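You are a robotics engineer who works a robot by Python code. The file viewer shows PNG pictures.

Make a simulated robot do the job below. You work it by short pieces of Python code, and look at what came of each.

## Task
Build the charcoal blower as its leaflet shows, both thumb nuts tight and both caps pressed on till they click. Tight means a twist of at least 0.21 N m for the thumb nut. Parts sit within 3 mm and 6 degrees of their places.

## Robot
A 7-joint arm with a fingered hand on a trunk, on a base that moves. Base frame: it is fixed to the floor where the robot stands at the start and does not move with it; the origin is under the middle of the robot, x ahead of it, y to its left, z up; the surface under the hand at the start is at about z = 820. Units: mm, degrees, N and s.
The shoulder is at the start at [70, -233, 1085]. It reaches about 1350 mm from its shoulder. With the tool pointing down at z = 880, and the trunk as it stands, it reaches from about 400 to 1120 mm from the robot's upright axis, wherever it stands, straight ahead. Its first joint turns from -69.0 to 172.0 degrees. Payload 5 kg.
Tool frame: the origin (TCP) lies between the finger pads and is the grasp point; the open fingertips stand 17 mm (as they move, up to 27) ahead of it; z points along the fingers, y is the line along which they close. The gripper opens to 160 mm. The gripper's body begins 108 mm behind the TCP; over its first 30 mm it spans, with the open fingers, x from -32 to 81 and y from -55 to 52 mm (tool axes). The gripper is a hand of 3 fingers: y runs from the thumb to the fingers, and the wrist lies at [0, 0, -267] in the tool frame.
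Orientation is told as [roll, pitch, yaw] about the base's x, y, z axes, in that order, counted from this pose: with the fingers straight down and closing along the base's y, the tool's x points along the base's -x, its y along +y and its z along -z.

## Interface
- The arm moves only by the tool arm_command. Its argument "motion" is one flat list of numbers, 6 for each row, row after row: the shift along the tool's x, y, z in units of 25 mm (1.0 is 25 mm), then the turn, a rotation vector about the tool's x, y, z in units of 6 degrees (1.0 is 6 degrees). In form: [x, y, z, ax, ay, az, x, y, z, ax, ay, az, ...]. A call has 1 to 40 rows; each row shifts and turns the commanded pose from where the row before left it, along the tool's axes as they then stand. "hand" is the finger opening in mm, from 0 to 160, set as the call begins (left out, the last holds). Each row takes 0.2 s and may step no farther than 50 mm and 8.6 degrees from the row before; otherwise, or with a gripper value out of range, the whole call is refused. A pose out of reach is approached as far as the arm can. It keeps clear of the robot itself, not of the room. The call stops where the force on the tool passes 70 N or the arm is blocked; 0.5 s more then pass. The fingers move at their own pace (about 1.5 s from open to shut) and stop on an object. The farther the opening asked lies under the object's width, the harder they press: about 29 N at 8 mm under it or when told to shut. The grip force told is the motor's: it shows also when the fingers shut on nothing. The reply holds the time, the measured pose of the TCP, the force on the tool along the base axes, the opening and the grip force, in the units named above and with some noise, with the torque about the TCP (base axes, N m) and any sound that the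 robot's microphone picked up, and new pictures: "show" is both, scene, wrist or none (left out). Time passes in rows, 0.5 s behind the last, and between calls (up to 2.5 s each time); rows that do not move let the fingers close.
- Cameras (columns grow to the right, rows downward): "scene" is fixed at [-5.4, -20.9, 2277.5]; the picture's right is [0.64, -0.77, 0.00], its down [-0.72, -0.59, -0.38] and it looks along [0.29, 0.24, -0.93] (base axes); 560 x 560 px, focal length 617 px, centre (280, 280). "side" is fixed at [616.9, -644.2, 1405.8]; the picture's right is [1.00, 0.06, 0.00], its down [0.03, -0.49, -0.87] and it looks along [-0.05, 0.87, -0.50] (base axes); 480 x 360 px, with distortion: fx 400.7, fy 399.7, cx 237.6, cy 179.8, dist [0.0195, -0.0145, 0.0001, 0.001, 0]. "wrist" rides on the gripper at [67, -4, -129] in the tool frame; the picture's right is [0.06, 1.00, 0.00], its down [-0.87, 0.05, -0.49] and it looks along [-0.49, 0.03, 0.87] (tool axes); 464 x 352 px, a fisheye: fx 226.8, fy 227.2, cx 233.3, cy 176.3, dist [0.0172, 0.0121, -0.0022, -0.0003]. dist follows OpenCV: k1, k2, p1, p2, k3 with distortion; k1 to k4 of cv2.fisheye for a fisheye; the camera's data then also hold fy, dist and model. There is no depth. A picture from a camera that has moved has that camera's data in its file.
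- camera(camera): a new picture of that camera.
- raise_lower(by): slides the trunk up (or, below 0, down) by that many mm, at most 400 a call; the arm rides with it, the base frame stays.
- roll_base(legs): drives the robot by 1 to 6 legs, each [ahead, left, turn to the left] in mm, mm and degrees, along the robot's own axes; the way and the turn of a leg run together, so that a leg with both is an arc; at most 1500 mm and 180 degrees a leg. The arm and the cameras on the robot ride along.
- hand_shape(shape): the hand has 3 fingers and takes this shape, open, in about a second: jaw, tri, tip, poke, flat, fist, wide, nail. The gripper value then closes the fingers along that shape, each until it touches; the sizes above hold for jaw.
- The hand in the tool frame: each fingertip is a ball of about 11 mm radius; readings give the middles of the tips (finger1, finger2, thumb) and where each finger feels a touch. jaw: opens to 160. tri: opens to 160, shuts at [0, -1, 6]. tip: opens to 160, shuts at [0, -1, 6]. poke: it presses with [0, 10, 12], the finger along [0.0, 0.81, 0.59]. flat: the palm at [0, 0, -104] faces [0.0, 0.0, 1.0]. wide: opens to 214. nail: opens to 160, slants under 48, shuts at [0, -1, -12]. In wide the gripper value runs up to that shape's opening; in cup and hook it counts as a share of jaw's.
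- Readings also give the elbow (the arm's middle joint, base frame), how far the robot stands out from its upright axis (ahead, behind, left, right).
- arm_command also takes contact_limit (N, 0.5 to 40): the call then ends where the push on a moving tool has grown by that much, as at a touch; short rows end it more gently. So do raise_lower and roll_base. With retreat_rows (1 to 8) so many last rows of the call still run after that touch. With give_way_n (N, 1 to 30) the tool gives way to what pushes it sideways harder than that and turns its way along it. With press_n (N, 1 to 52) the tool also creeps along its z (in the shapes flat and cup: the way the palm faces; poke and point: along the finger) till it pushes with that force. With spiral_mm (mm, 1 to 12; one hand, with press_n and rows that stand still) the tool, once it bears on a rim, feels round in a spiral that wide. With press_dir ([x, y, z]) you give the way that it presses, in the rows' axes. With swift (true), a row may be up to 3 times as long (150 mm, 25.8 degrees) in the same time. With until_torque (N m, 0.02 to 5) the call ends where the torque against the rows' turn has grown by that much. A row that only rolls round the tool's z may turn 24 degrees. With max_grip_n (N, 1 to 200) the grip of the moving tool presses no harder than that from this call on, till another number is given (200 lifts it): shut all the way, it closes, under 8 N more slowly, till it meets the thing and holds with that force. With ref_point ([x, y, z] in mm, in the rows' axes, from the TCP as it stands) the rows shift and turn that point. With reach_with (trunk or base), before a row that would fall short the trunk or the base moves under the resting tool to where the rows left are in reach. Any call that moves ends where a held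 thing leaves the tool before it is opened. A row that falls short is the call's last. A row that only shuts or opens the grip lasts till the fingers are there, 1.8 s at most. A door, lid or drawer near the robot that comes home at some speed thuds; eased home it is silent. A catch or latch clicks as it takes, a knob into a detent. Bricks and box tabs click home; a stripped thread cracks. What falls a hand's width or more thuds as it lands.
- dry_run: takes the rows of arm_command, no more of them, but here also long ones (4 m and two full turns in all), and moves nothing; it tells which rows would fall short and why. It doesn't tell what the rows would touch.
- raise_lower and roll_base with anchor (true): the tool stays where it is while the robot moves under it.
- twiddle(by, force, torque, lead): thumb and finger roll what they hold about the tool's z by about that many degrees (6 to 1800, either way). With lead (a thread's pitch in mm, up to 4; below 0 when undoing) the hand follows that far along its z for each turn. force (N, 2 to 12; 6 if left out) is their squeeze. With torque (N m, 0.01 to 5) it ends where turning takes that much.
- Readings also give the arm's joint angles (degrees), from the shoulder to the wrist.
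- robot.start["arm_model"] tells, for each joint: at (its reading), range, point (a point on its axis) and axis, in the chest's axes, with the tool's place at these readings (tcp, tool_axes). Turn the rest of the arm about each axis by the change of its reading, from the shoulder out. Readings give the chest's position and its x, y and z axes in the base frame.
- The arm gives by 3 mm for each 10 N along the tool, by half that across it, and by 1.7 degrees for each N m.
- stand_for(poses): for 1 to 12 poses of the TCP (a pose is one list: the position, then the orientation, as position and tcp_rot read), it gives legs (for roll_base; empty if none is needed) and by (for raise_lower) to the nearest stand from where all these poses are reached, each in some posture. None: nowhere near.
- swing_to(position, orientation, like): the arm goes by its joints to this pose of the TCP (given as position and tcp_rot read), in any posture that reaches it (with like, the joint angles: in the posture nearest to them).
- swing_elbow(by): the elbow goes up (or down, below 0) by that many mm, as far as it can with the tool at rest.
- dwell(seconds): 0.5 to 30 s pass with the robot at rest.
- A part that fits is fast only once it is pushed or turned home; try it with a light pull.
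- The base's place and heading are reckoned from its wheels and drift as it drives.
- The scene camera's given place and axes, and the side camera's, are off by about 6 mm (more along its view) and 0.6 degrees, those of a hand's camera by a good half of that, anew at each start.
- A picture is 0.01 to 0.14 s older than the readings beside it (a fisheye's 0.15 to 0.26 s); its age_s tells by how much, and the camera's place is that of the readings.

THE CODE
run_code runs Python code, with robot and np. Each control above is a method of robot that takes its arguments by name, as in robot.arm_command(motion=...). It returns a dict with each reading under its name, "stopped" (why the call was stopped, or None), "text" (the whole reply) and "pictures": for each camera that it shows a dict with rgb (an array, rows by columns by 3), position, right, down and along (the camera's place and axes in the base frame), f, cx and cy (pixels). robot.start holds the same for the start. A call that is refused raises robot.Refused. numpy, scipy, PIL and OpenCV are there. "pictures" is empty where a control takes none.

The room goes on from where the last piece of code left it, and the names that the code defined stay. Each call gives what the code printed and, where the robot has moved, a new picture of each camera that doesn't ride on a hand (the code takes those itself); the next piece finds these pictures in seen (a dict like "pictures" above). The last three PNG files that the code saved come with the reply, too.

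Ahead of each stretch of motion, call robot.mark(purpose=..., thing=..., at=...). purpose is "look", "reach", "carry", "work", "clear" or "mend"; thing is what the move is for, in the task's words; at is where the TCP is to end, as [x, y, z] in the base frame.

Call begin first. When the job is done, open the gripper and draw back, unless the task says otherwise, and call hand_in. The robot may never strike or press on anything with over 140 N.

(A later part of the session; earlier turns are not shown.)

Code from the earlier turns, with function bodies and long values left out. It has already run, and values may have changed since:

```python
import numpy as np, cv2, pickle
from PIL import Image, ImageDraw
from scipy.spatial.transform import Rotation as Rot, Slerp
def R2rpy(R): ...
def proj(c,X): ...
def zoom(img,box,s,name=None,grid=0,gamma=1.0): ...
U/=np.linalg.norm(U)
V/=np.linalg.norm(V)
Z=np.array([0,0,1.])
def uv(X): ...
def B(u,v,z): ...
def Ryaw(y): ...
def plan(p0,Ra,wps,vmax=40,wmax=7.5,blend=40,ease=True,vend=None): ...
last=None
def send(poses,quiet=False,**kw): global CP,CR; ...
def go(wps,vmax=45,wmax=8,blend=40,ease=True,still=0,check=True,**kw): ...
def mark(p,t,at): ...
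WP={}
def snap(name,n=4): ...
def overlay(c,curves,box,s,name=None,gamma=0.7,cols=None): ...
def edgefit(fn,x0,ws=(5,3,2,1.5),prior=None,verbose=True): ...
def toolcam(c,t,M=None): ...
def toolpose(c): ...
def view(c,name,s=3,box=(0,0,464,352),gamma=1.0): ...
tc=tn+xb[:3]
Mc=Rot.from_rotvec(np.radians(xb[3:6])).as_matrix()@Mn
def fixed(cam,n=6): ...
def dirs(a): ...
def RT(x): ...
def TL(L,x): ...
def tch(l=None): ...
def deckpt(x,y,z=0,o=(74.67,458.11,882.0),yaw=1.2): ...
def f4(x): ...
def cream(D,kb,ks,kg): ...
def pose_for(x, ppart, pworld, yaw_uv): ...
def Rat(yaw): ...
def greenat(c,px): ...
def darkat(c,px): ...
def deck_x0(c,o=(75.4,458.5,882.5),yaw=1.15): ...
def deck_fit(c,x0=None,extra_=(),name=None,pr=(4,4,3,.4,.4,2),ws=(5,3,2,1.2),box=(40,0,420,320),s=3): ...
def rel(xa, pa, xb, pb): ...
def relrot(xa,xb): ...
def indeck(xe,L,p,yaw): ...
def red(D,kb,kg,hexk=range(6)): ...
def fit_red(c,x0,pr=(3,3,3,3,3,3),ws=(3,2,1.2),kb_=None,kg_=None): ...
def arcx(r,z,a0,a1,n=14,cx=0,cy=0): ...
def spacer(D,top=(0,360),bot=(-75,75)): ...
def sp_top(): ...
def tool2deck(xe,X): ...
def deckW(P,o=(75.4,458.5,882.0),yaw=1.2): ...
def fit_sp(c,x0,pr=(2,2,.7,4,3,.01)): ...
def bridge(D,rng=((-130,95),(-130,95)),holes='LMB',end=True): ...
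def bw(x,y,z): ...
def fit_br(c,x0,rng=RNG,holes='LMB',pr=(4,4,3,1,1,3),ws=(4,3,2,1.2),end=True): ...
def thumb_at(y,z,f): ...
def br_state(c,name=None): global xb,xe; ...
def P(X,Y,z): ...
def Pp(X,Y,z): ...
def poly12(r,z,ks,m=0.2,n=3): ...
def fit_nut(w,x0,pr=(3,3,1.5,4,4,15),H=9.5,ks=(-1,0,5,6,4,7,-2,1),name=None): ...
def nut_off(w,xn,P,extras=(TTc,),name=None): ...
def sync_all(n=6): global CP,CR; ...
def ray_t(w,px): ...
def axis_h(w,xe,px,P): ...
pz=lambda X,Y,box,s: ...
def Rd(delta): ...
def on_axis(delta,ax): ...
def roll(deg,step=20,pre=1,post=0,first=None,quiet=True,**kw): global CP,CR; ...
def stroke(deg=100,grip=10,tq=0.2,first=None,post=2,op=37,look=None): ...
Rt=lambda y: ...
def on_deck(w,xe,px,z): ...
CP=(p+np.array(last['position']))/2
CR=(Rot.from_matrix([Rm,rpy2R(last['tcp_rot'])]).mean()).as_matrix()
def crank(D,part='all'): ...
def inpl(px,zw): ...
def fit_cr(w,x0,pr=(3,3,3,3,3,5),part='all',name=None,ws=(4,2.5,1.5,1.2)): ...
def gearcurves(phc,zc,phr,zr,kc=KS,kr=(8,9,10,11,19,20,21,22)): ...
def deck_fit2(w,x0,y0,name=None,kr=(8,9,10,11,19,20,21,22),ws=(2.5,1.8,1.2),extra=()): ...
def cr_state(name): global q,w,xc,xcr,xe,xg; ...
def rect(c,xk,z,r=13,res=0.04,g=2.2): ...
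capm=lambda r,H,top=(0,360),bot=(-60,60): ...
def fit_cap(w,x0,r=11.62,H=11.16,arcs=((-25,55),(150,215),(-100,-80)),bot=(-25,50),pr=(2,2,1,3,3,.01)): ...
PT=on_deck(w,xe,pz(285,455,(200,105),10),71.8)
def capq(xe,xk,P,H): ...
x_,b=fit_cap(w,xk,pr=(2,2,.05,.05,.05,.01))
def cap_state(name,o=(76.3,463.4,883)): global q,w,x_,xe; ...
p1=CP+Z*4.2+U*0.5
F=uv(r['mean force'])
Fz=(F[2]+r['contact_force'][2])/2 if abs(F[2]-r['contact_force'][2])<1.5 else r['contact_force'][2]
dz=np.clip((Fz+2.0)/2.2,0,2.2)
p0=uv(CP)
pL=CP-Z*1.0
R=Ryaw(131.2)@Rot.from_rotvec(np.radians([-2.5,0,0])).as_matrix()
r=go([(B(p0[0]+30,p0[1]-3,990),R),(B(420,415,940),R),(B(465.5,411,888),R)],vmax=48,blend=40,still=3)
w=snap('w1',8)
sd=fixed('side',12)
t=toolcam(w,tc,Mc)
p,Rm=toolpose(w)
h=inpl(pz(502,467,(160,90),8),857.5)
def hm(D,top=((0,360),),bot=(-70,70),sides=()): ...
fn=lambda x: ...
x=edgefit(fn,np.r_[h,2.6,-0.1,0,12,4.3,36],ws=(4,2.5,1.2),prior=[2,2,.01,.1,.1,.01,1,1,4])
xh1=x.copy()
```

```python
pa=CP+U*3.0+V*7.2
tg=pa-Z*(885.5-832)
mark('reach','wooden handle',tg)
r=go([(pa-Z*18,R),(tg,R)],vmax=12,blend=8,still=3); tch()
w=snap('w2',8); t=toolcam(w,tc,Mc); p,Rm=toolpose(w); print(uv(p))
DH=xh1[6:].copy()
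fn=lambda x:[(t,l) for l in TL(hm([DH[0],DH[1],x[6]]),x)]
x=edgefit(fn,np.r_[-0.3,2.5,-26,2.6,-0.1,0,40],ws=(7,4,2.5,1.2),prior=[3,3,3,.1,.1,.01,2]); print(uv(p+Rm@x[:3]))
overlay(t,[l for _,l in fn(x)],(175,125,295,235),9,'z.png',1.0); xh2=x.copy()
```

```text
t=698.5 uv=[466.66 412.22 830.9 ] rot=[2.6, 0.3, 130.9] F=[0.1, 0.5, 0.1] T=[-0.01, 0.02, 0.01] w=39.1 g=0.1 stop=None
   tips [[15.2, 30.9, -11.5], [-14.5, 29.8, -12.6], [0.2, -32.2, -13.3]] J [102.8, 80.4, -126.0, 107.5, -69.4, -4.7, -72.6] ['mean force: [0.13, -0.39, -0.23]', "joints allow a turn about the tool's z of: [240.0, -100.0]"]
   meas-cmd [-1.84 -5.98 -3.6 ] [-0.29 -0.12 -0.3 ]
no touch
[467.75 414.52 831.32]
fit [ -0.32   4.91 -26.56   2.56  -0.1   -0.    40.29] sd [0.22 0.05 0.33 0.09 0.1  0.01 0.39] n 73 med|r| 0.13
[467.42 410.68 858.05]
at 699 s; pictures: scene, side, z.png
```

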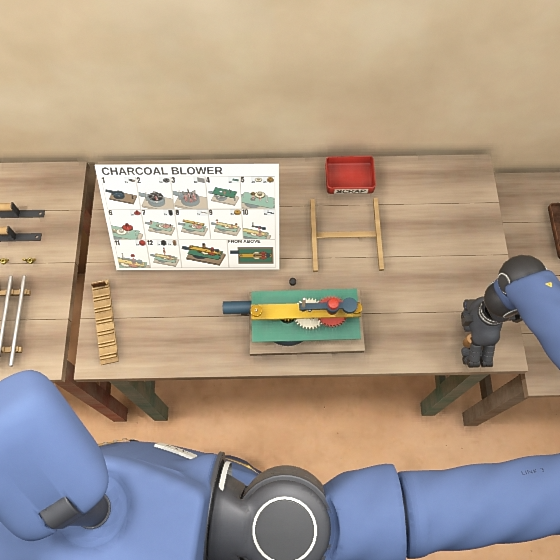

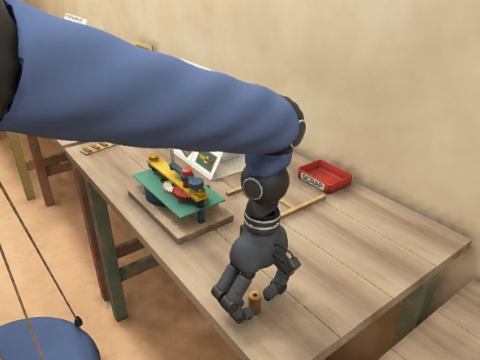

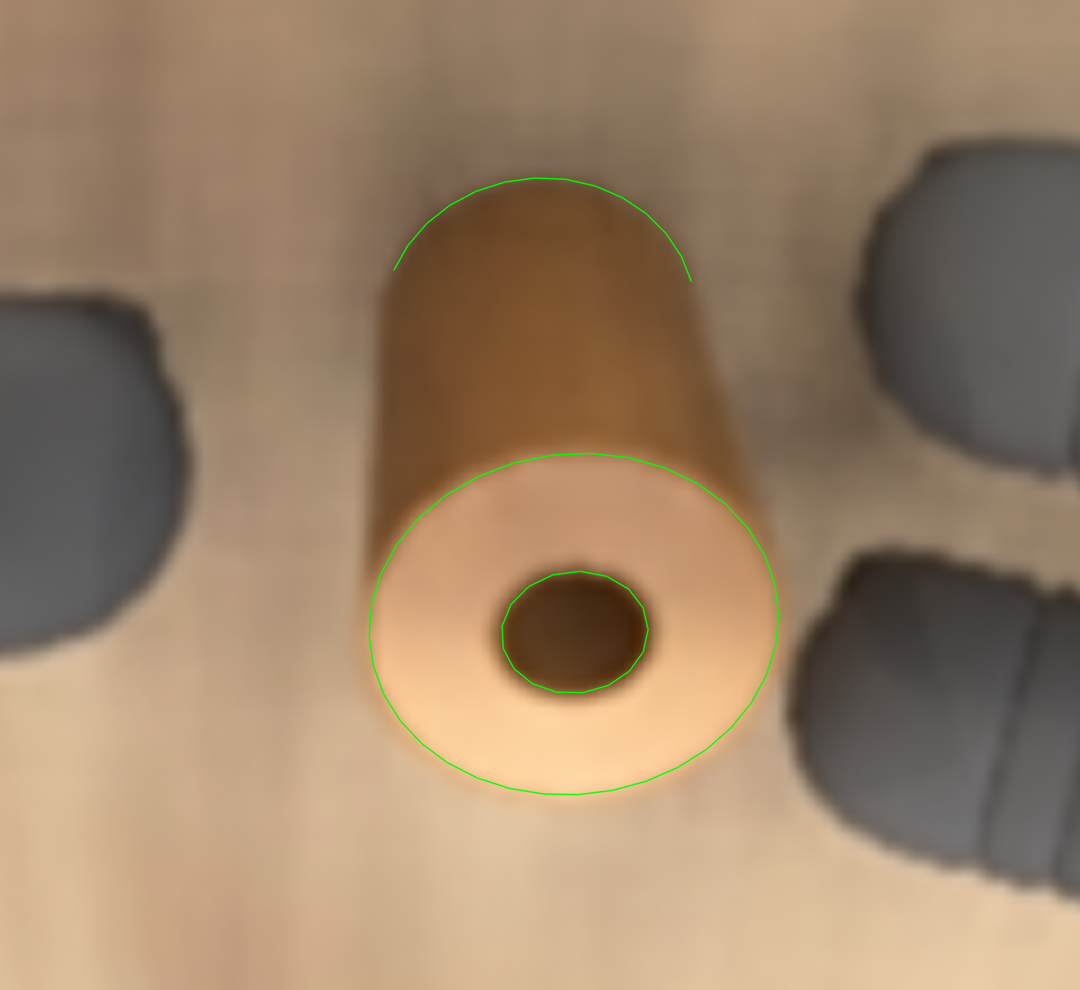

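```python
DH[2]=40.3
p1=CP+CR@np.array([0.1,1.7,0])
r=send([(p1,CR)]*8,hand=0,max_grip_n=12); tch()
assert last['grip_width']>6
mark('carry','wooden handle',CP+Z*30)
r=go([(CP+Z*30,R)],vmax=10,still=3); tch()
def fit_h(w,x0,pr=(2,2,.7,4,4,.01),bot=(-25,50)):
    t=toolcam(w,tc,Mc); L=hm(DH,bot=bot)
    x=edgefit(lambda x:[(t,l) for l in TL(L,x)],np.array(x0[:6],float),ws=(5,3,2,1.2),prior=list(pr))
    return x,overlay(t,TL(L,x),(180,125,290,235),9,None,0.9)
w=snap('w3',8); xh,b=fit_h(w,[-0.3,3,-26.5,2.6,-0.1,0]); Image.fromarray(b).save('z.png')
```

```text
t=700.6 uv=[467.39 410.59 831.6 ] rot=[2.6, 0.3, 130.9] F=[-0.2, 0.6, 0.2] T=[0.0, -0.01, 0.01] w=11.8 g=12.0 stop=None
   tips [[15.2, 13.6, -12.4], [-14.6, 15.3, -11.9], [0.1, -18.7, -13.4]] J [102.8, 80.7, -126.0, 107.7, -69.5, -4.8, -72.6] ['mean force: [0.01, 0.02, 0.11]', 'touch: [[9.1, 7.9, -8.0], [-8.9, 8.1, -7.3], [1.2, -10.6, -11.0]]', "joints allow a turn about the tool's z of: [240.0, -100.0]"]
   meas-cmd [-1.26 -5.92 -2.97] [-0.29 -0.12 -0.3 ]
 | at [9.1, 7.9, -8.0] d[-6.1, -5.7, 4.4] r9.4 el28 | at [-8.9, 8.1, -7.3] d[5.7, -7.2, 4.6] r10.3 el27 | at [1.2, -10.6, -11.0] d[1.1, 8.1, 2.4] r8.5 el16
t=702.3 uv=[467.07 410.2  861.6 ] rot=[2.6, 0.3, 130.9] F=[0.5, -0.9, 0.3] T=[0.0, 0.03, -0.01] w=11.0 g=8.4 stop=None
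   tips [[15.2, 13.6, -12.4], [-14.6, 15.3, -11.9], [-0.5, -19.7, -13.1]] J [104.6, 81.8, -123.8, 108.9, -73.5, -4.0, -72.3] ['mean force: [-0.05, -0.12, -0.42]', 'touch: [[9.0, 8.2, -8.0], [-9.3, 8.1, -6.5], [0.5, -9.7, -12.9]]', "joints allow a turn about the tool's z of: [240.0, -100.0]"]
   meas-cmd [-1.58 -6.3  -2.97] [-0.29 -0.12 -0.3 ]
 | at [9.0, 8.2, -8.0] d[-6.2, -5.4, 4.4] r9.3 el28 | at [-9.3, 8.1, -6.5] d[5.3, -7.2, 5.4] r10.4 el31 | at [0.5, -9.7, -12.9] d[1.0, 10.0, 0.2] r10.1 el1
fit [  0.21   3.89 -28.37   4.62  -0.91   0.  ] sd [0.19 0.06 0.32 0.25 0.15 0.01] n 74 med|r| 0.18
at 702 s; pictures: scene, side, z.png
```

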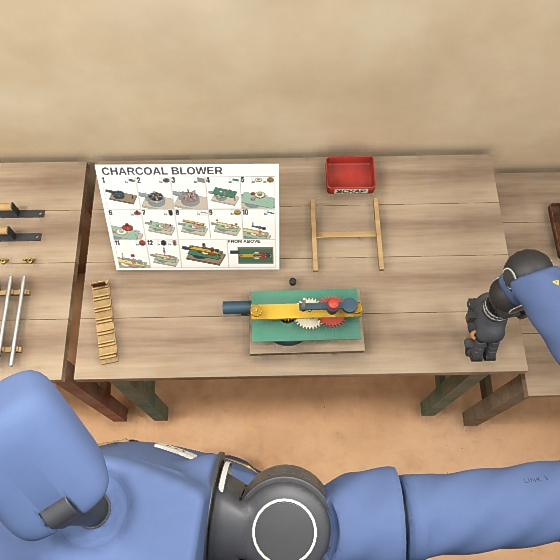

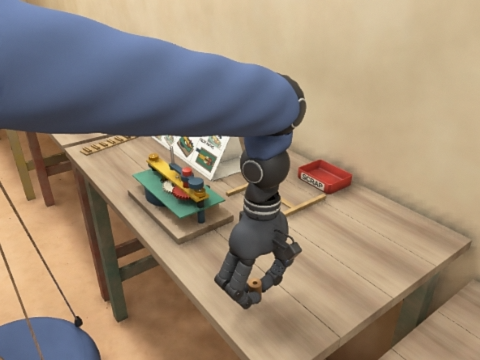

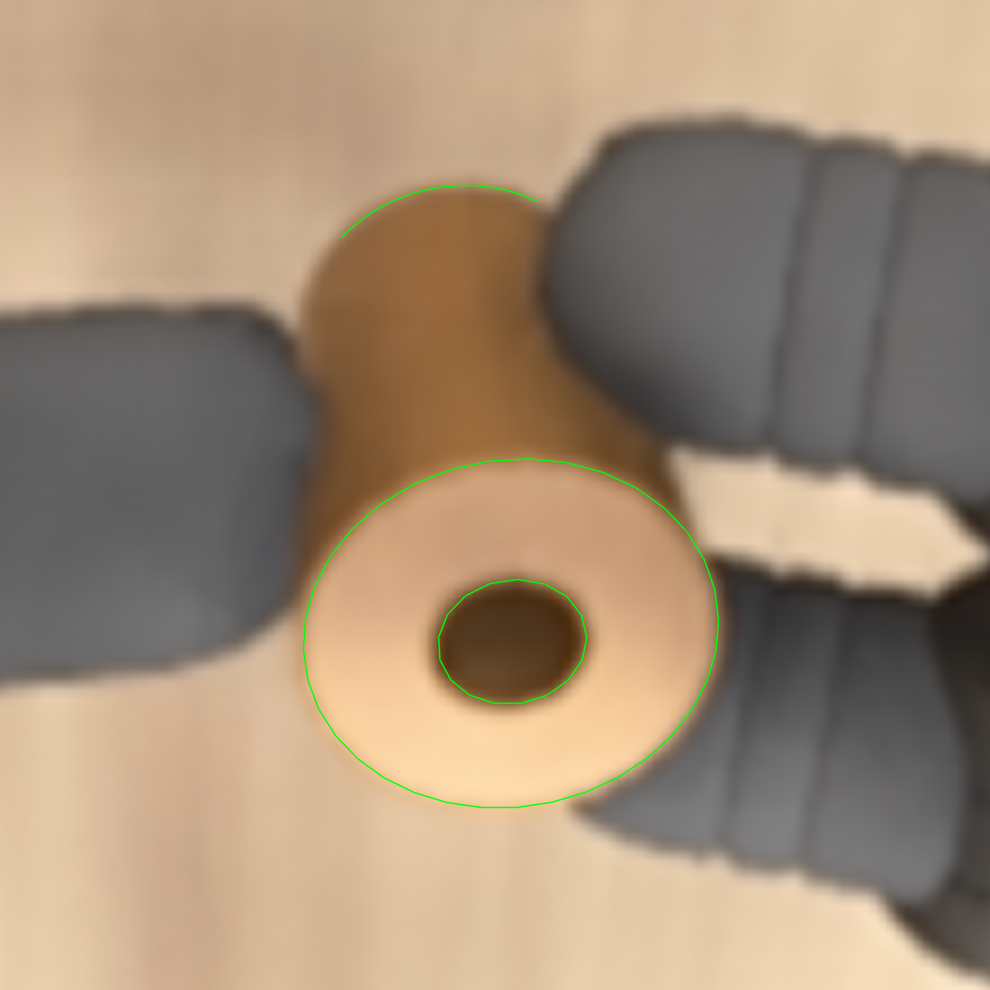

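```python
xh,b=fit_h(w,[-0.3,3.8,-26.7,4.5,-0.3,0],pr=(2,2,.1,4,4,.01))
HH=38.0
pinw=deckpt(-16.2,-0.9,104.2+37,o=(77.5,466.5,886.5),yaw=1.9)   # in my present commanded frame
tg,R=pose_for(xh,[0,0,-HH],pinw,1.9); print(uv(tg),R2rpy(R))
mark('carry','wooden handle',tg)
r=go([(B(445,425,960),CR),(B(250,450,1050),R),(tg+Z*8+U*40,R),(tg,R)],vmax=45,blend=35,still=4); tch()
w=snap('w4',8)
xe=deck_fit(w,deck_x0(w,o=(77.5,466.5,886.5),yaw=1.9),[],'wr.png',pr=(5,5,4,.1,.1,3),ws=(8,5,3,2,1.2))
xh,b=fit_h(w,xh,pr=(2,2,.1,4,4,.01))
t=toolcam(w,tc,Mc); a=overlay(t,TL([arcx(2.9,104.2,0,360,16,-16.2,-0.9),arcx(4,60.5,0,360,16,-16.2,-0.9)],xe),(200,95,270,165),14,None,1.0)
Image.fromarray(np.hstack([a,b[:980,150:850]])).save('z.png')
```

```text
fit [  0.17   3.89 -28.3    4.66  -0.91   0.  ] sd [0.19 0.06 0.32 0.25 0.15 0.01] n 74 med|r| 0.18
[  61.57  466.66 1037.17] [  4.66   0.91 131.37]
t=705.9 uv=[  58.9   465.69 1033.8 ] rot=[4.8, 0.9, 130.7] F=[-0.1, 0.3, -0.4] T=[-0.03, -0.01, -0.02] w=10.5 g=11.9 stop=None
   tips [[15.2, 13.6, -12.4], [-14.6, 15.3, -11.9], [-0.3, -19.2, -14.8]] J [117.5, 44.1, -120.7, 132.4, -71.3, 11.4, -13.9] ['mean force: [0.28, 0.4, -0.3]', 'touch: [[8.8, 7.8, -8.4], [-9.2, 8.0, -6.6], [-0.2, -10.1, -10.6]]', "joints allow a turn about the tool's z of: [180.0, -160.0]"]
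   meas-cmd [-2.66 -0.96 -3.37] [-0.09  0.11 -0.67]
 | at [8.8, 7.8, -8.4] d[-6.4, -5.8, 4.0] r9.5 el25 | at [-9.2, 8.0, -6.6] d[5.4, -7.3, 5.3] r10.5 el30 | at [-0.2, -10.1, -10.6] d[0.1, 9.1, 4.2] r10.0 el25
fit [ 14.27  -7.86 150.88   4.66  -0.92  -0.35] sd [0.25 0.06 0.2  0.1  0.09 0.05] n 98 med|r| 0.10
deck origin [ 78.36 462.81 886.4 ] yaw 2.25
fit [  0.56   3.71 -29.32   5.21  -1.33   0.  ] sd [0.16 0.05 0.24 0.23 0.15 0.01] n 73 med|r| 0.12
at 706 s; pictures: scene, side, wr.png, z.png
```

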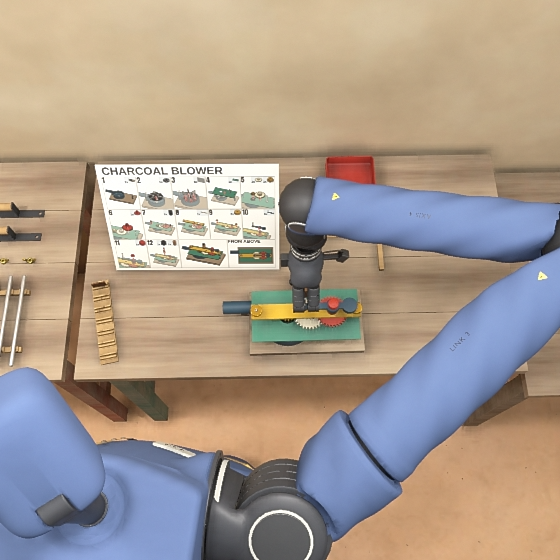

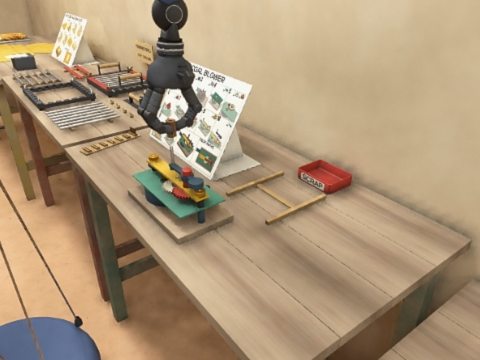

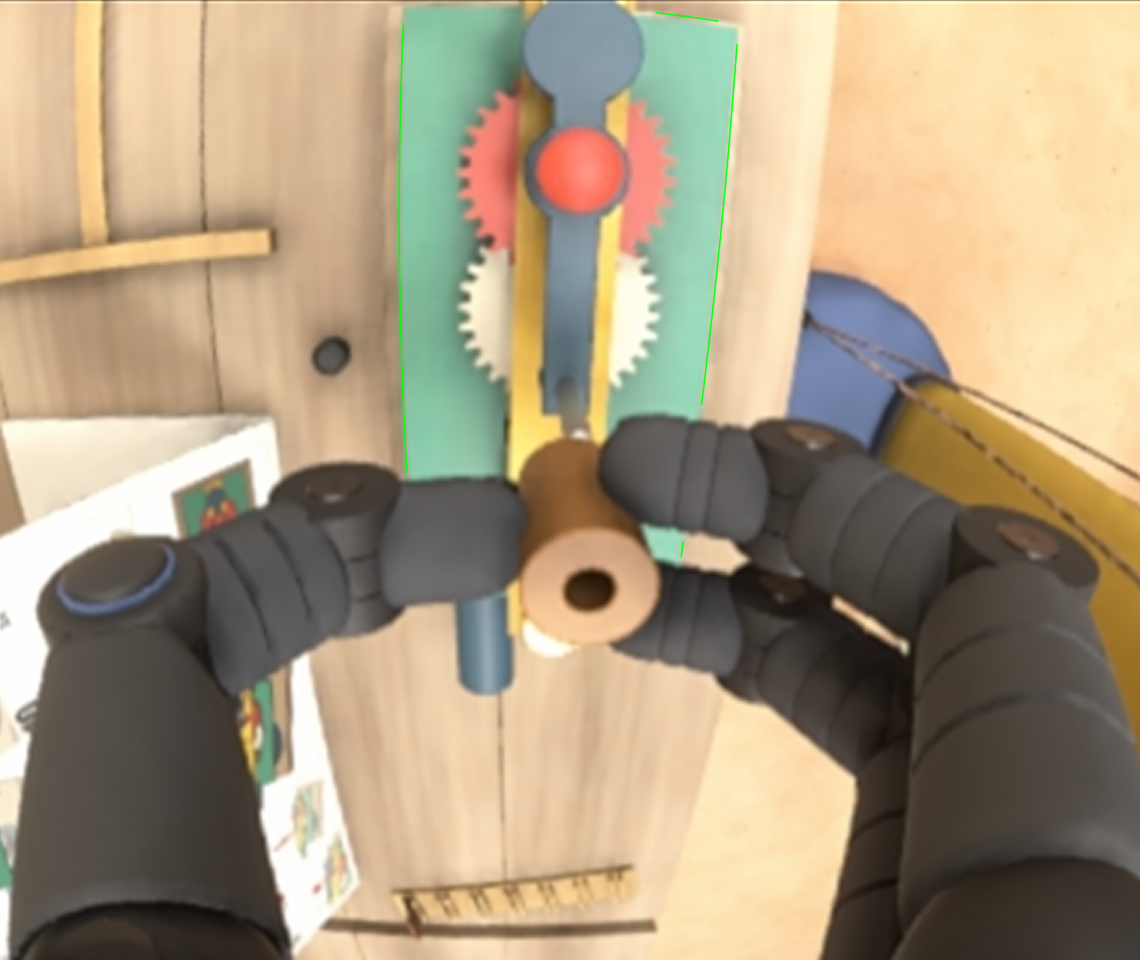

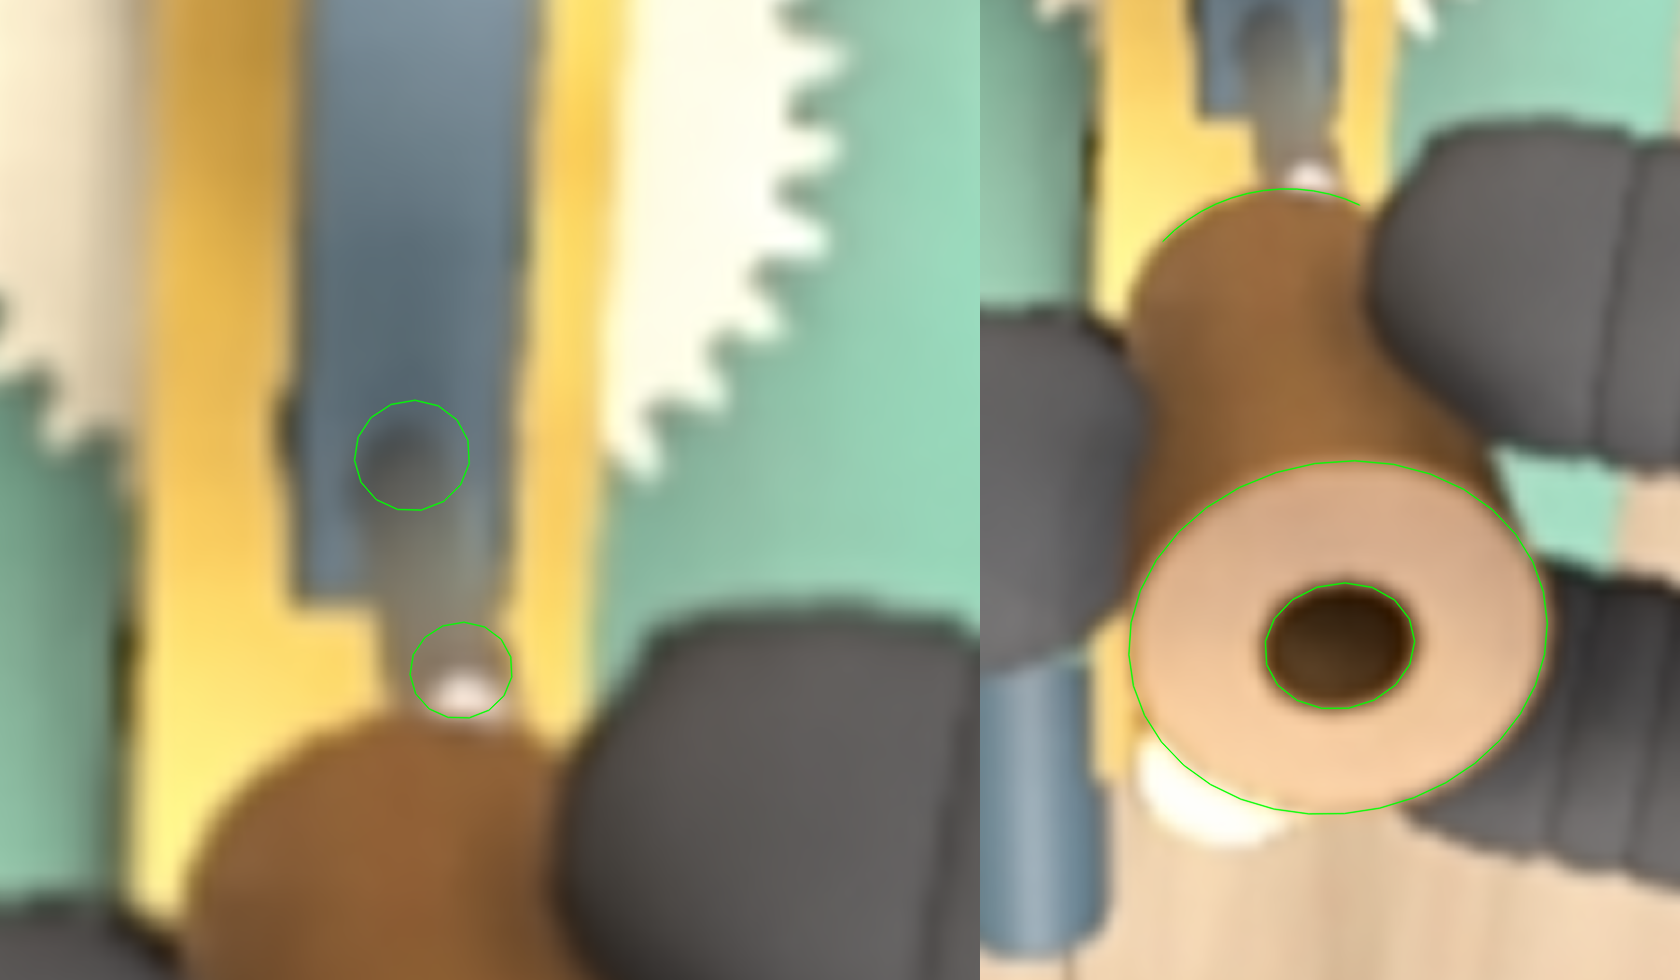

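```python
obs=[]; outs=[]
for k,o,guess in (('k4',(75.9,462.8,884.5),(40+561/3,768/3)),('k5',(76.3,463.4,884.3),(40+566/3,872/3)),('c9',(76.85,465,882.7),(140+522/5,20+166/5))):
    c=WP[k]; x_e=deck_fit(c,deck_x0(c,o=o,yaw=2.0),[],None,pr=(3,3,3,.1,.1,3),ws=(5,3,2,1.2))
    if k=='c9':
        t=toolcam(c,tc,Mc); 
        x2=deck_fit2(c,x_e,[-5.5-9,12.6,-7.3,22.4],None,ws=(2.5,1.8,1.2)); 
    obs.append((c,x_e,guess))
    g=np.array(guess).astype(int); bx=(g[0]-20,g[1]-20,g[0]+20,g[1]+20)
    t=toolcam(c,tc,Mc); outs.append(overlay(t,TL([arcx(2.9,104.2,0,360,16,-16.2,-0.9)],x_e),bx,13,None,1.0)); print(k,bx)
Image.fromarray(np.hstack(outs)).save('z.png')
x2=deck_fit2(w,xe,[-5.5-9,12.6,-7.3,22.4],'wr.png',kr=(5,6,7,8,9,10,20,21,22,23,24,25),ws=(2.5,1.8,1.2))
```

```text
fit [-53.1   -4.22 102.44   2.27  -0.32  -0.66] sd [0.07 0.06 0.13 0.1  0.07 0.03] n 114 med|r| 0.09
deck origin [ 75.92 462.77 884.47] yaw 2.42
k4 (np.int64(207), np.int64(236), np.int64(247), np.int64(276))
fit [-53.01  -1.93  72.42   2.33  -0.2   -0.07] sd [0.07 0.05 0.11 0.09 0.06 0.03] n 115 med|r| 0.10
deck origin [ 76.28 463.45 884.35] yaw 1.83
k5 (np.int64(208), np.int64(270), np.int64(248), np.int64(310))
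fit [ 49.41  -4.01  49.83   0.38  -5.57 176.55] sd [0.21 0.05 0.1  0.1  0.1  0.07] n 66 med|r| 0.10
deck origin [ 76.84 464.96 882.68] yaw 2.04
fit [ 50.06  -4.4   49.89   0.41  -4.22 176.59 -13.43  21.31  -7.89  24.97] sd [0.09 0.05 0.09 0.13 0.2  0.06 0.1  0.58 0.1  0.26] n 151 med|r| 0.10
c9 (np.int64(224), np.int64(33), np.int64(264), np.int64(73))
fit [ 14.23  -7.97 150.97   4.11  -0.8   -0.42 -16.43   8.21  -8.81  31.95] sd [0.1  0.06 0.2  0.18 0.15 0.04 0.13 0.72 0.09 1.23] n 245 med|r| 0.11
at 706 s; pictures: z.png, wr.png
```

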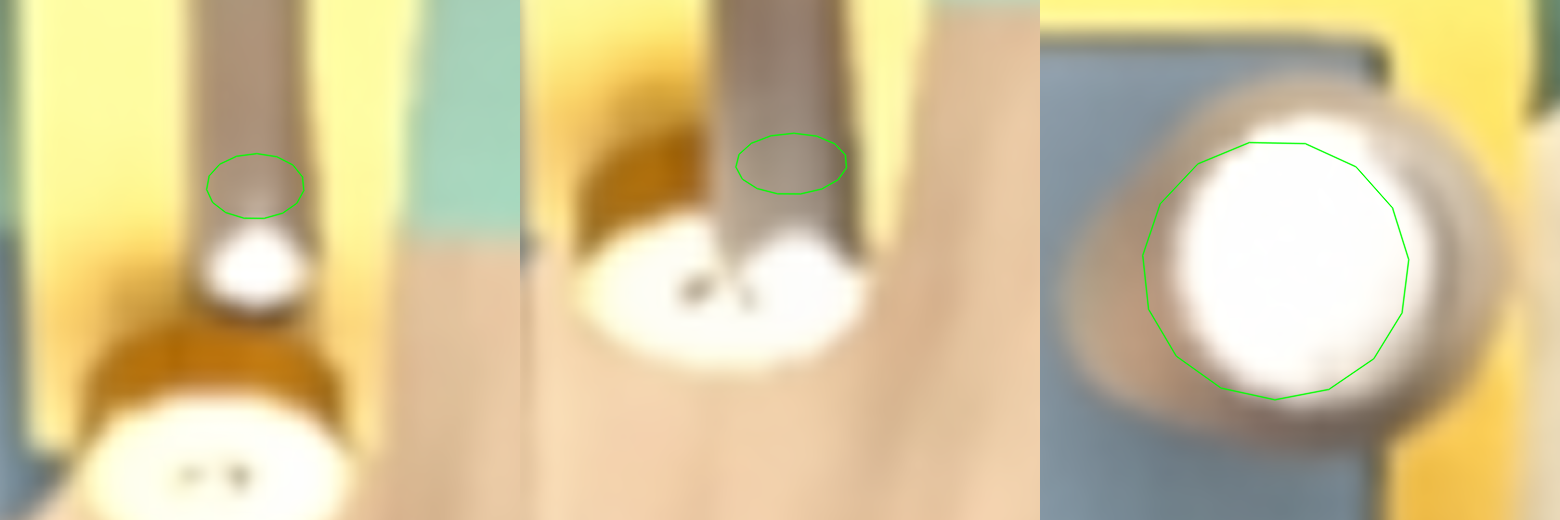

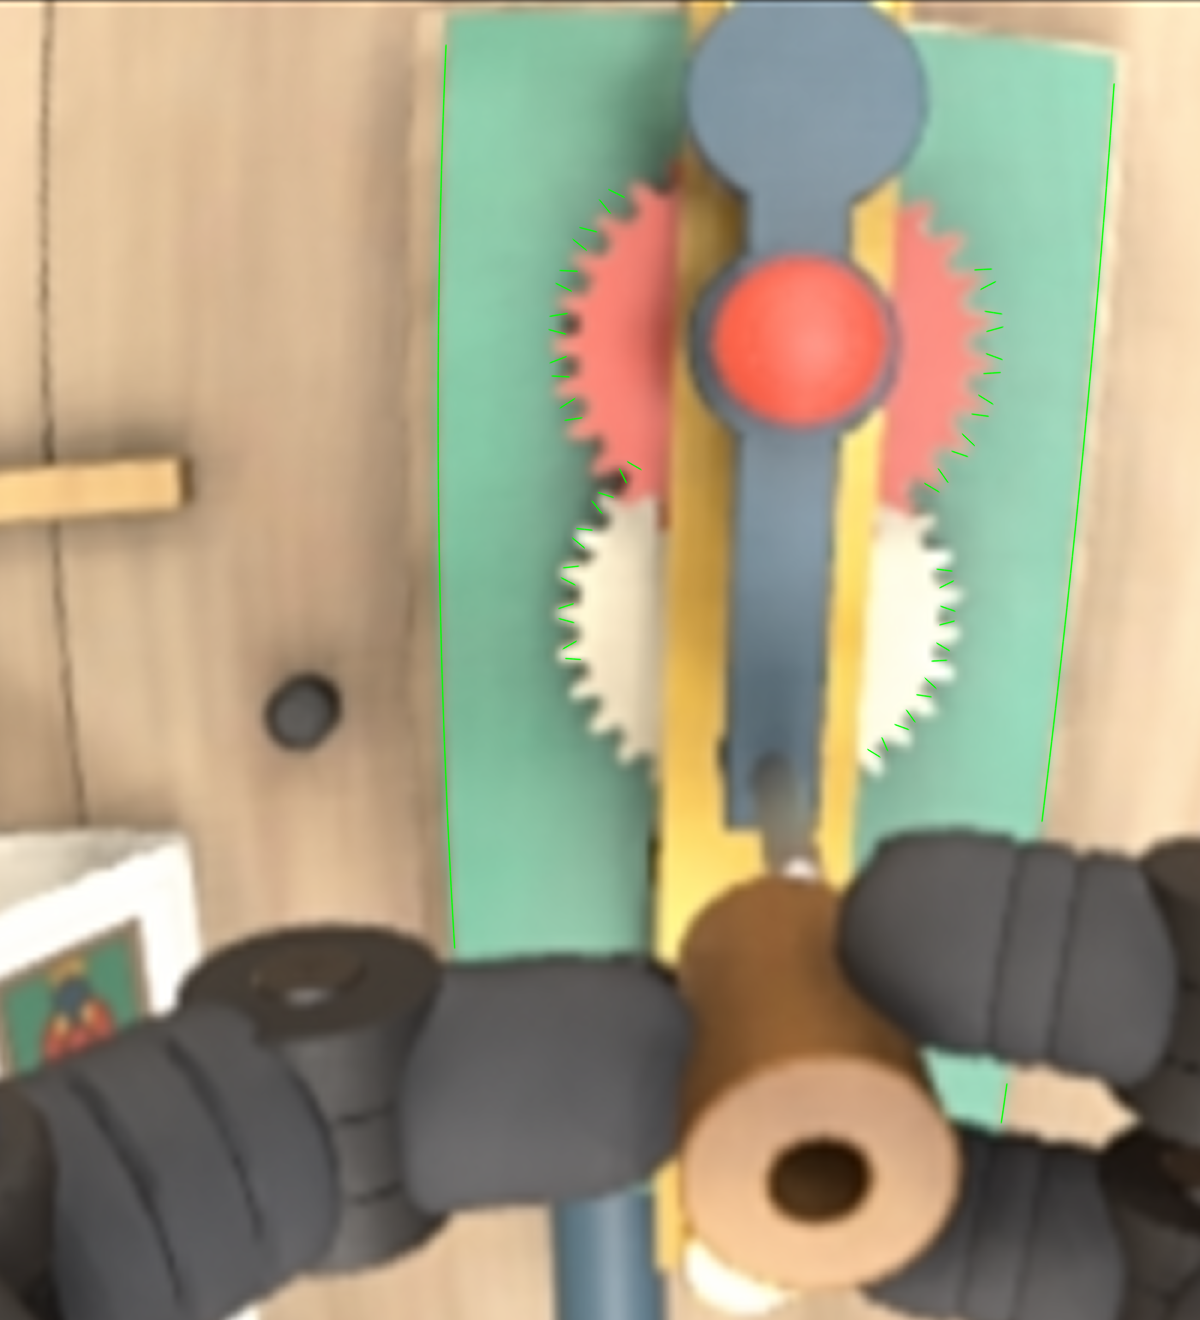

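```python
from scipy.optimize import least_squares
RC=arcx(11.7,75.8,0,360,30,PT[0],PT[1])
xe=deck_fit(w,xe,[RC],None,pr=(5,5,4,.1,.1,3),ws=(3,2,1.2))
O=[(obs[0][0],obs[0][1],pz(255,272,(207,236),13)),(obs[1][0],obs[1][1],pz(280,268,(208,270),13)),(obs[2][0],obs[2][1],pz(265,260,(224,33),13)),(w,xe,pz(466,718,(200,95),14))]
def res(P_): return np.concatenate([proj(toolcam(c,tc,Mc),TL([P_[None]],x_e)[0])[0]-np.array(px) for c,x_e,px in O])
f=least_squares(res,[-16,-1,108.]); print(f.x,np.round(f.fun,2))
PC=f.x.copy()
print('from this view alone',on_deck(w,xe,O[3][2],PC[2]))
def fit_h(w,x0,z=-26.6,bot=(-25,60)):
    t=toolcam(w,tc,Mc)
    mk=lambda y:np.array([y[0],y[1],z,y[2],y[3],0])
    fn=lambda y:[(t,l) for l in TL([arcx(y[4],0,0,360,36),arcx(y[5],0,0,360,18),arcx(y[4],-DH[2],*bot,14)],mk(y))]
    y=edgefit(fn,np.array([x0[0],x0[1],x0[3],x0[4],11.6,4.2]),ws=(4,2.5,1.5,1.2),prior=[2,2,4,4,.3,.3])
    return mk(y),overlay(t,[l for _,l in fn(y)],(180,125,290,235),9,None,0.9)
_=fit_h(WP['w2'],xh2); _=fit_h(WP['w3'],[-0.6,3.9,0,4.5,-0.3])
xh,b=fit_h(w,[-0.6,3.9,0,5,-0.3]); Image.fromarray(b).save('z.png')
q=capq(xe,xh,PC,HH); print(q,'up',RT(xe).T@RT(xh)[:,2])
```

```text
fit [ 13.21  -7.97 150.9    4.26  -0.54  -0.4 ] sd [0.2  0.05 0.21 0.06 0.15 0.05] n 128 med|r| 0.11
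deck origin [ 77.3  462.88 886.35] yaw 2.31
[-16.15  -1.02 110.69] [ 0.29 -0.34 -0.25 -0.13 -0.27  0.39 -0.82  1.5 ]
from this view alone [-14.91  -1.59 110.69]
fit [-0.3   4.89  2.59 -0.13 11.48  4.2 ] sd [0.04 0.04 0.22 0.13 0.04 0.04] n 72 med|r| 0.11
fit [-1.01  3.98  4.76 -0.53 11.77  4.22] sd [0.06 0.05 0.22 0.13 0.05 0.06] n 74 med|r| 0.17
fit [-1.29  3.85  5.31 -0.79 11.94  4.15] sd [0.04 0.04 0.21 0.14 0.04 0.05] n 73 med|r| 0.11
[-0.21  3.22 29.05] up [ 0.   -0.02  1.  ]
at 706 s; pictures: z.png
```

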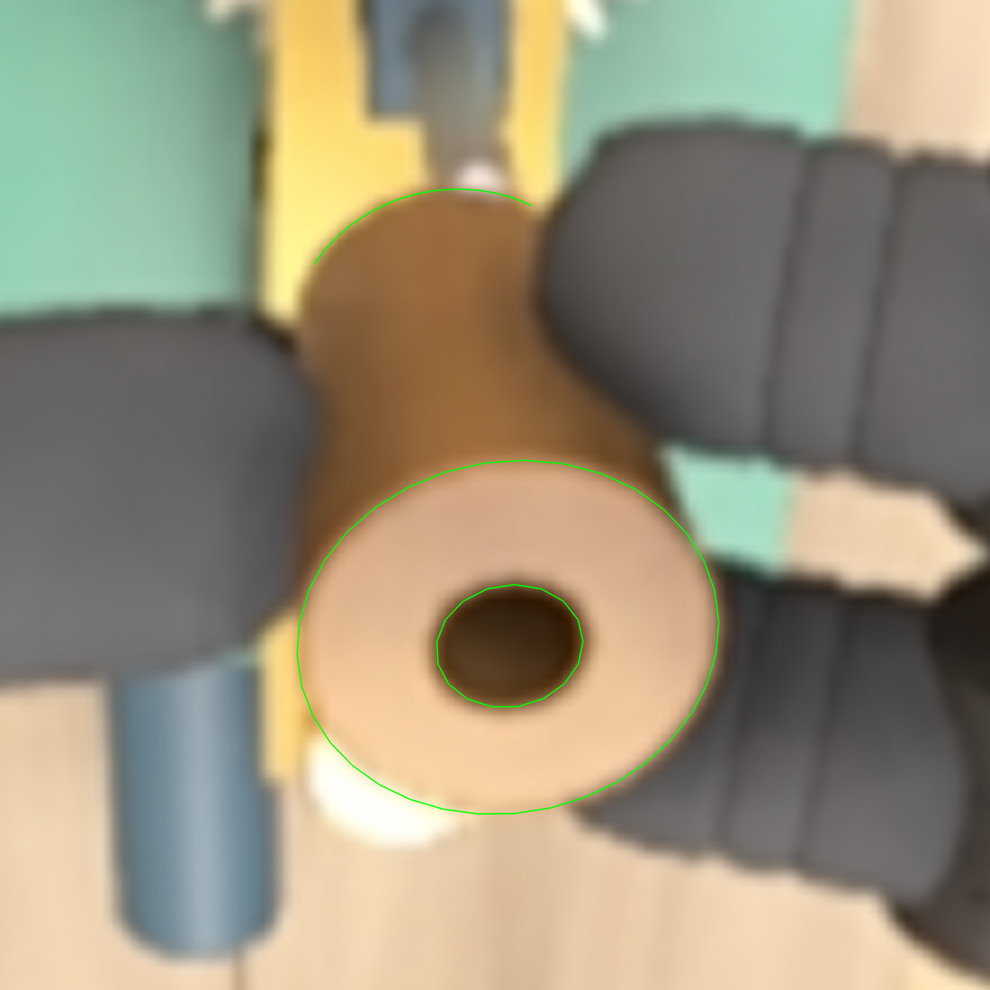

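```python
xh=np.array([-0.1,3.72,-28.3,5.3,-0.3,0]); HH=39.6; PC=np.array([-15.9,-1.15,110.7])
q=capq(xe,xh,PC,HH); print(q)
e,n=dirs(2.2)
hb=CP+CR@(RT(xh)@np.array([0,0,-HH])+xh[:3])
tg,R=pose_for(xh,[0,0,-HH],hb-(e*q[0]+n*q[1])*0.92-Z*(q[2]-3.0),1.9); print(uv(tg),R2rpy(R))
mark('carry','wooden handle',tg)
r=go([(tg,R)],vmax=8,still=4); tch()
def h_state(name):
    global w,xe,q,x_
    w=snap(name,8)
    x0=deck_x0(w,o=(77.3,462.9,886.3),yaw=2.2)
    xe=deck_fit(w,x0,[RC],None,pr=(5,5,5,.1,.1,3),ws=(8,5,3,2,1.2)); xe=deck_fit(w,xe,[RC],'wr.png',pr=(5,5,5,.1,.1,3),ws=(2,1.2))
    x_,b=fit_h(w,[-1.2,3.85,0,5.3,-0.8])
    q=capq(xe,xh,PC,HH); print('q',q)
    sd=fixed('side',10); a=zoom(sd['rgb'],(150,115,194,185),14)
    Image.fromarray(np.hstack([b[:980],a])).save('z.png')
h_state('w5')
```

```text
[ 1.04  3.62 29.14]
[  60.85  463.42 1011.02] [  5.3    0.3  131.35]
t=707.8 uv=[  59.15  460.96 1007.  ] rot=[5.5, 0.3, 130.9] F=[-0.3, 0.0, 0.5] T=[-0.01, 0.0, 0.03] w=10.2 g=11.8 stop=None
   tips [[14.6, 13.1, -11.9], [-14.6, 15.3, -11.9], [0.0, -19.3, -12.8]] J [114.8, 44.2, -121.4, 131.8, -70.3, 9.4, -14.6] ['mean force: [0.07, 0.05, -0.1]', 'touch: [[8.8, 7.3, -6.7], [-9.2, 6.7, -6.6], [1.1, -9.8, -11.7]]', "joints allow a turn about the tool's z of: [180.0, -160.0]"]
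   meas-cmd [-1.7  -2.47 -4.02] [-0.13  0.15 -0.45]
 | at [8.8, 7.3, -6.7] d[-5.8, -5.8, 5.2] r9.7 el32 | at [-9.2, 6.7, -6.6] d[5.4, -8.6, 5.3] r11.5 el28 | at [1.1, -9.8, -11.7] d[1.1, 9.5, 1.1] r9.6 el7
fit [ 14.9  -10.17 124.05   5.05  -0.33  -0.37] sd [0.14 0.05 0.17 0.05 0.08 0.05] n 117 med|r| 0.10
deck origin [ 76.44 462.61 886.64] yaw 2.26
fit [ 14.84 -10.18 124.04   5.02  -0.36  -0.36] sd [0.14 0.05 0.17 0.05 0.08 0.05] n 117 med|r| 0.10
deck origin [ 76.37 462.62 886.64] yaw 2.25
fit [-1.18  3.29  4.2  -0.94 11.95  4.15] sd [0.04 0.04 0.21 0.13 0.03 0.04] n 73 med|r| 0.09
q [0.01 0.92 2.58]
at 708 s; pictures: scene, side, wr.png, z.png
```

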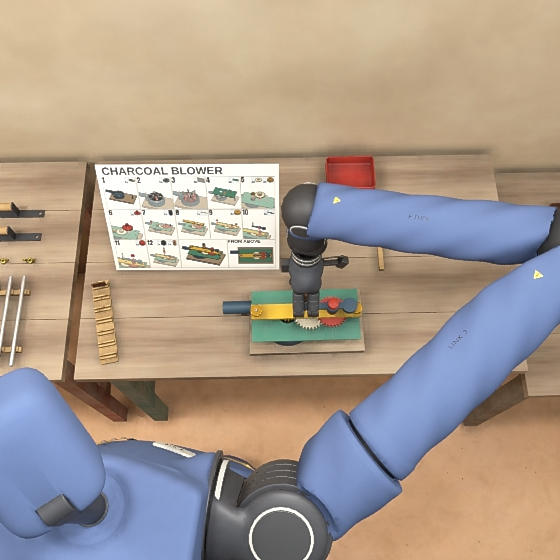

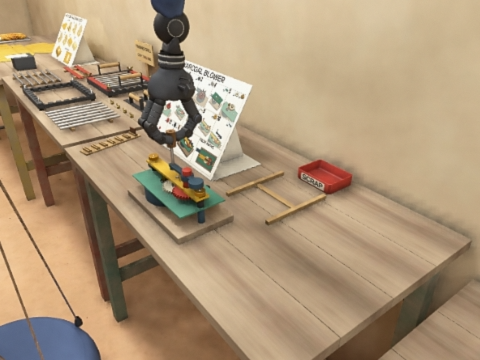

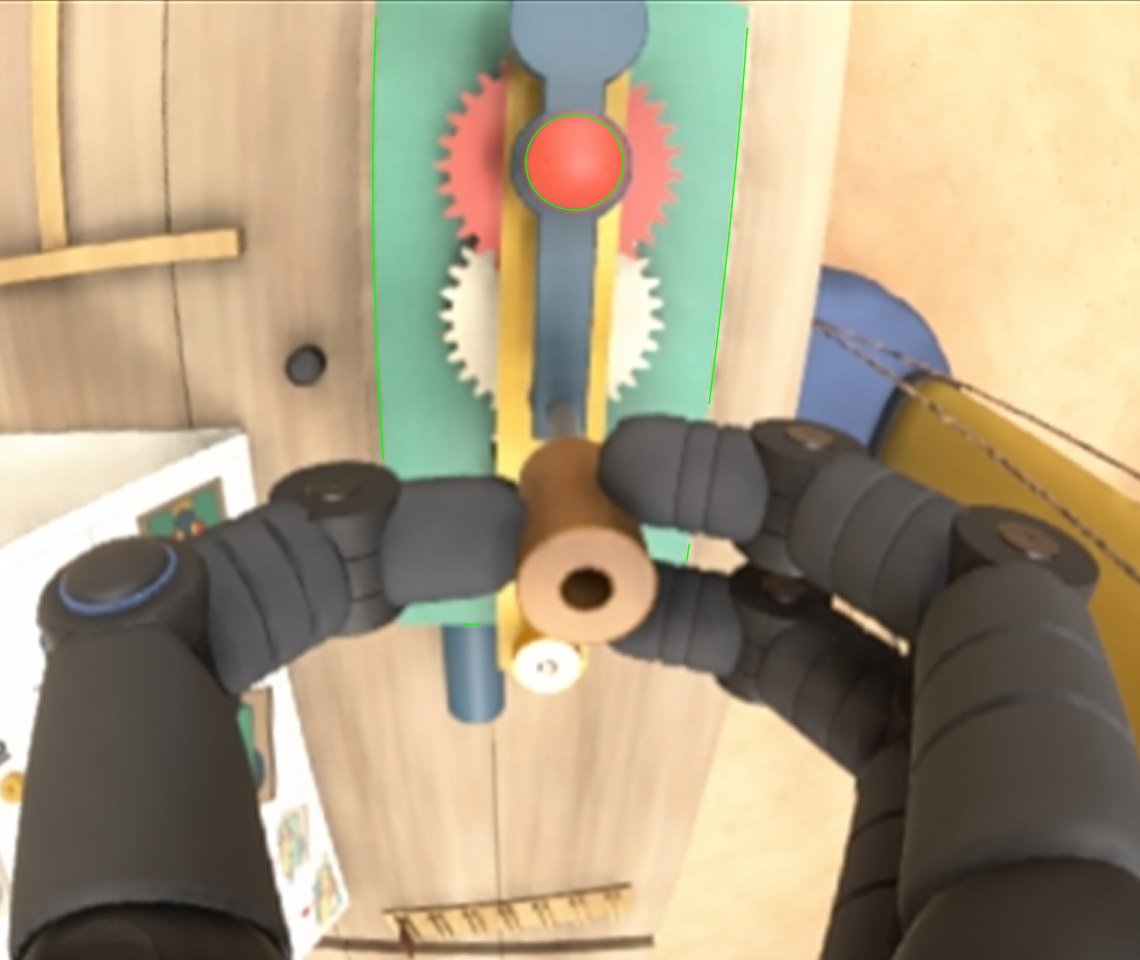

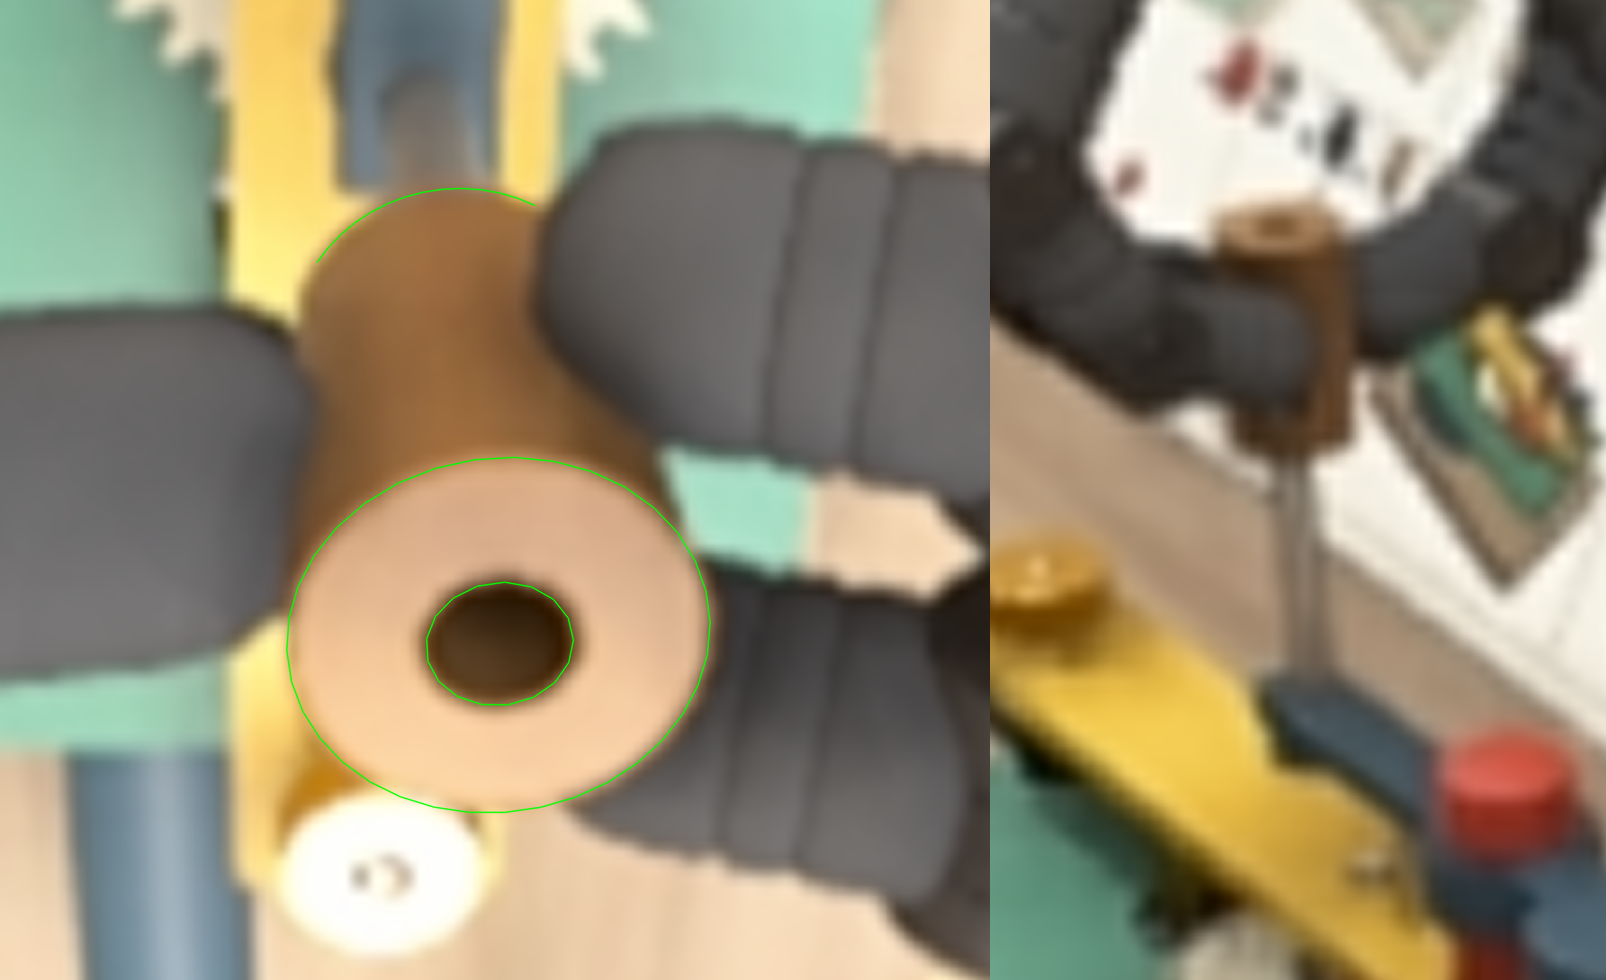

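```python
xh=np.array([-0.05,3.2,-28.3,4.3,-0.35,0]); q=capq(xe,xh,PC,HH); print(q)
hb=CP+CR@(RT(xh)@np.array([0,0,-HH])+xh[:3])
xh_=xh.copy(); 
p1,R=pose_for(xh,[0,0,-HH],hb-(e*q[0]+n*q[1])*0.9-Z*0.8,1.9)
mark('carry','wooden handle',p1-Z*52)
ps=[(p1,R)]*2+[(p1-Z*d_,R) for d_ in [1.5,3,4.5,6.5,9]+list(np.arange(13,48,4.3))+[49.5,51.5,53.5,55.5]]
r=send(ps,contact_limit=4)
if r['stopped']: CP=CP+Z*(last['position'][2]+4.0-CP[2])
tch(); h_state('w6')
```

```text
[0.03 0.75 2.53]
t=712.5 uv=[ 60.08 460.19 954.  ] rot=[4.6, 0.3, 130.8] F=[-0.6, 0.7, 1.0] T=[-0.01, -0.01, -0.03] w=10.7 g=12.4 stop=stopped in row 20: the force on the tool changed by as much as was asked; the commanded pose now lies on the row's line, as far along as the tool got
   tips [[14.6, 13.1, -11.9], [-14.9, 14.1, -14.2], [0.0, -19.3, -12.8]] J [110.3, 43.7, -123.5, 131.1, -67.8, 3.0, -15.2] ['touch: [[9.3, 5.8, -5.7], [-8.5, 6.8, -8.3], [0.8, -10.3, -10.7]]', "joints allow a turn about the tool's z of: [190.0, -150.0]", "stopped in row 20: the force on the tool changed by as much as was asked; the commanded pose now lies on the row's line, as far along as the tool got"]
   meas-cmd [-0.77 -2.36 -0.74] [-0.16  0.26 -0.55]
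 | at [9.3, 5.8, -5.7] d[-5.3, -7.3, 6.2] r10.9 el34 | at [-8.5, 6.8, -8.3] d[6.4, -7.3, 5.9] r11.4 el31 | at [0.8, -10.3, -10.7] d[0.8, 9.0, 2.1] r9.3 el13
fit [14.93 -5.18 71.15  4.07 -0.19 -0.36] sd [0.08 0.04 0.1  0.04 0.05 0.04] n 115 med|r| 0.11
deck origin [ 76.21 462.9  886.75] yaw 2.27
fit [15.01 -5.18 71.17  4.07 -0.13 -0.37] sd [0.07 0.04 0.1  0.03 0.04 0.04] n 119 med|r| 0.10
deck origin [ 76.29 462.89 886.73] yaw 2.28
fit [-2.22  3.16  4.32  1.2  12.07  4.63] sd [0.05 0.04 0.29 0.14 0.03 0.06] n 68 med|r| 0.12
q [  0.44   0.11 -50.52]
at 713 s; pictures: scene, side, wr.png, z.png
```

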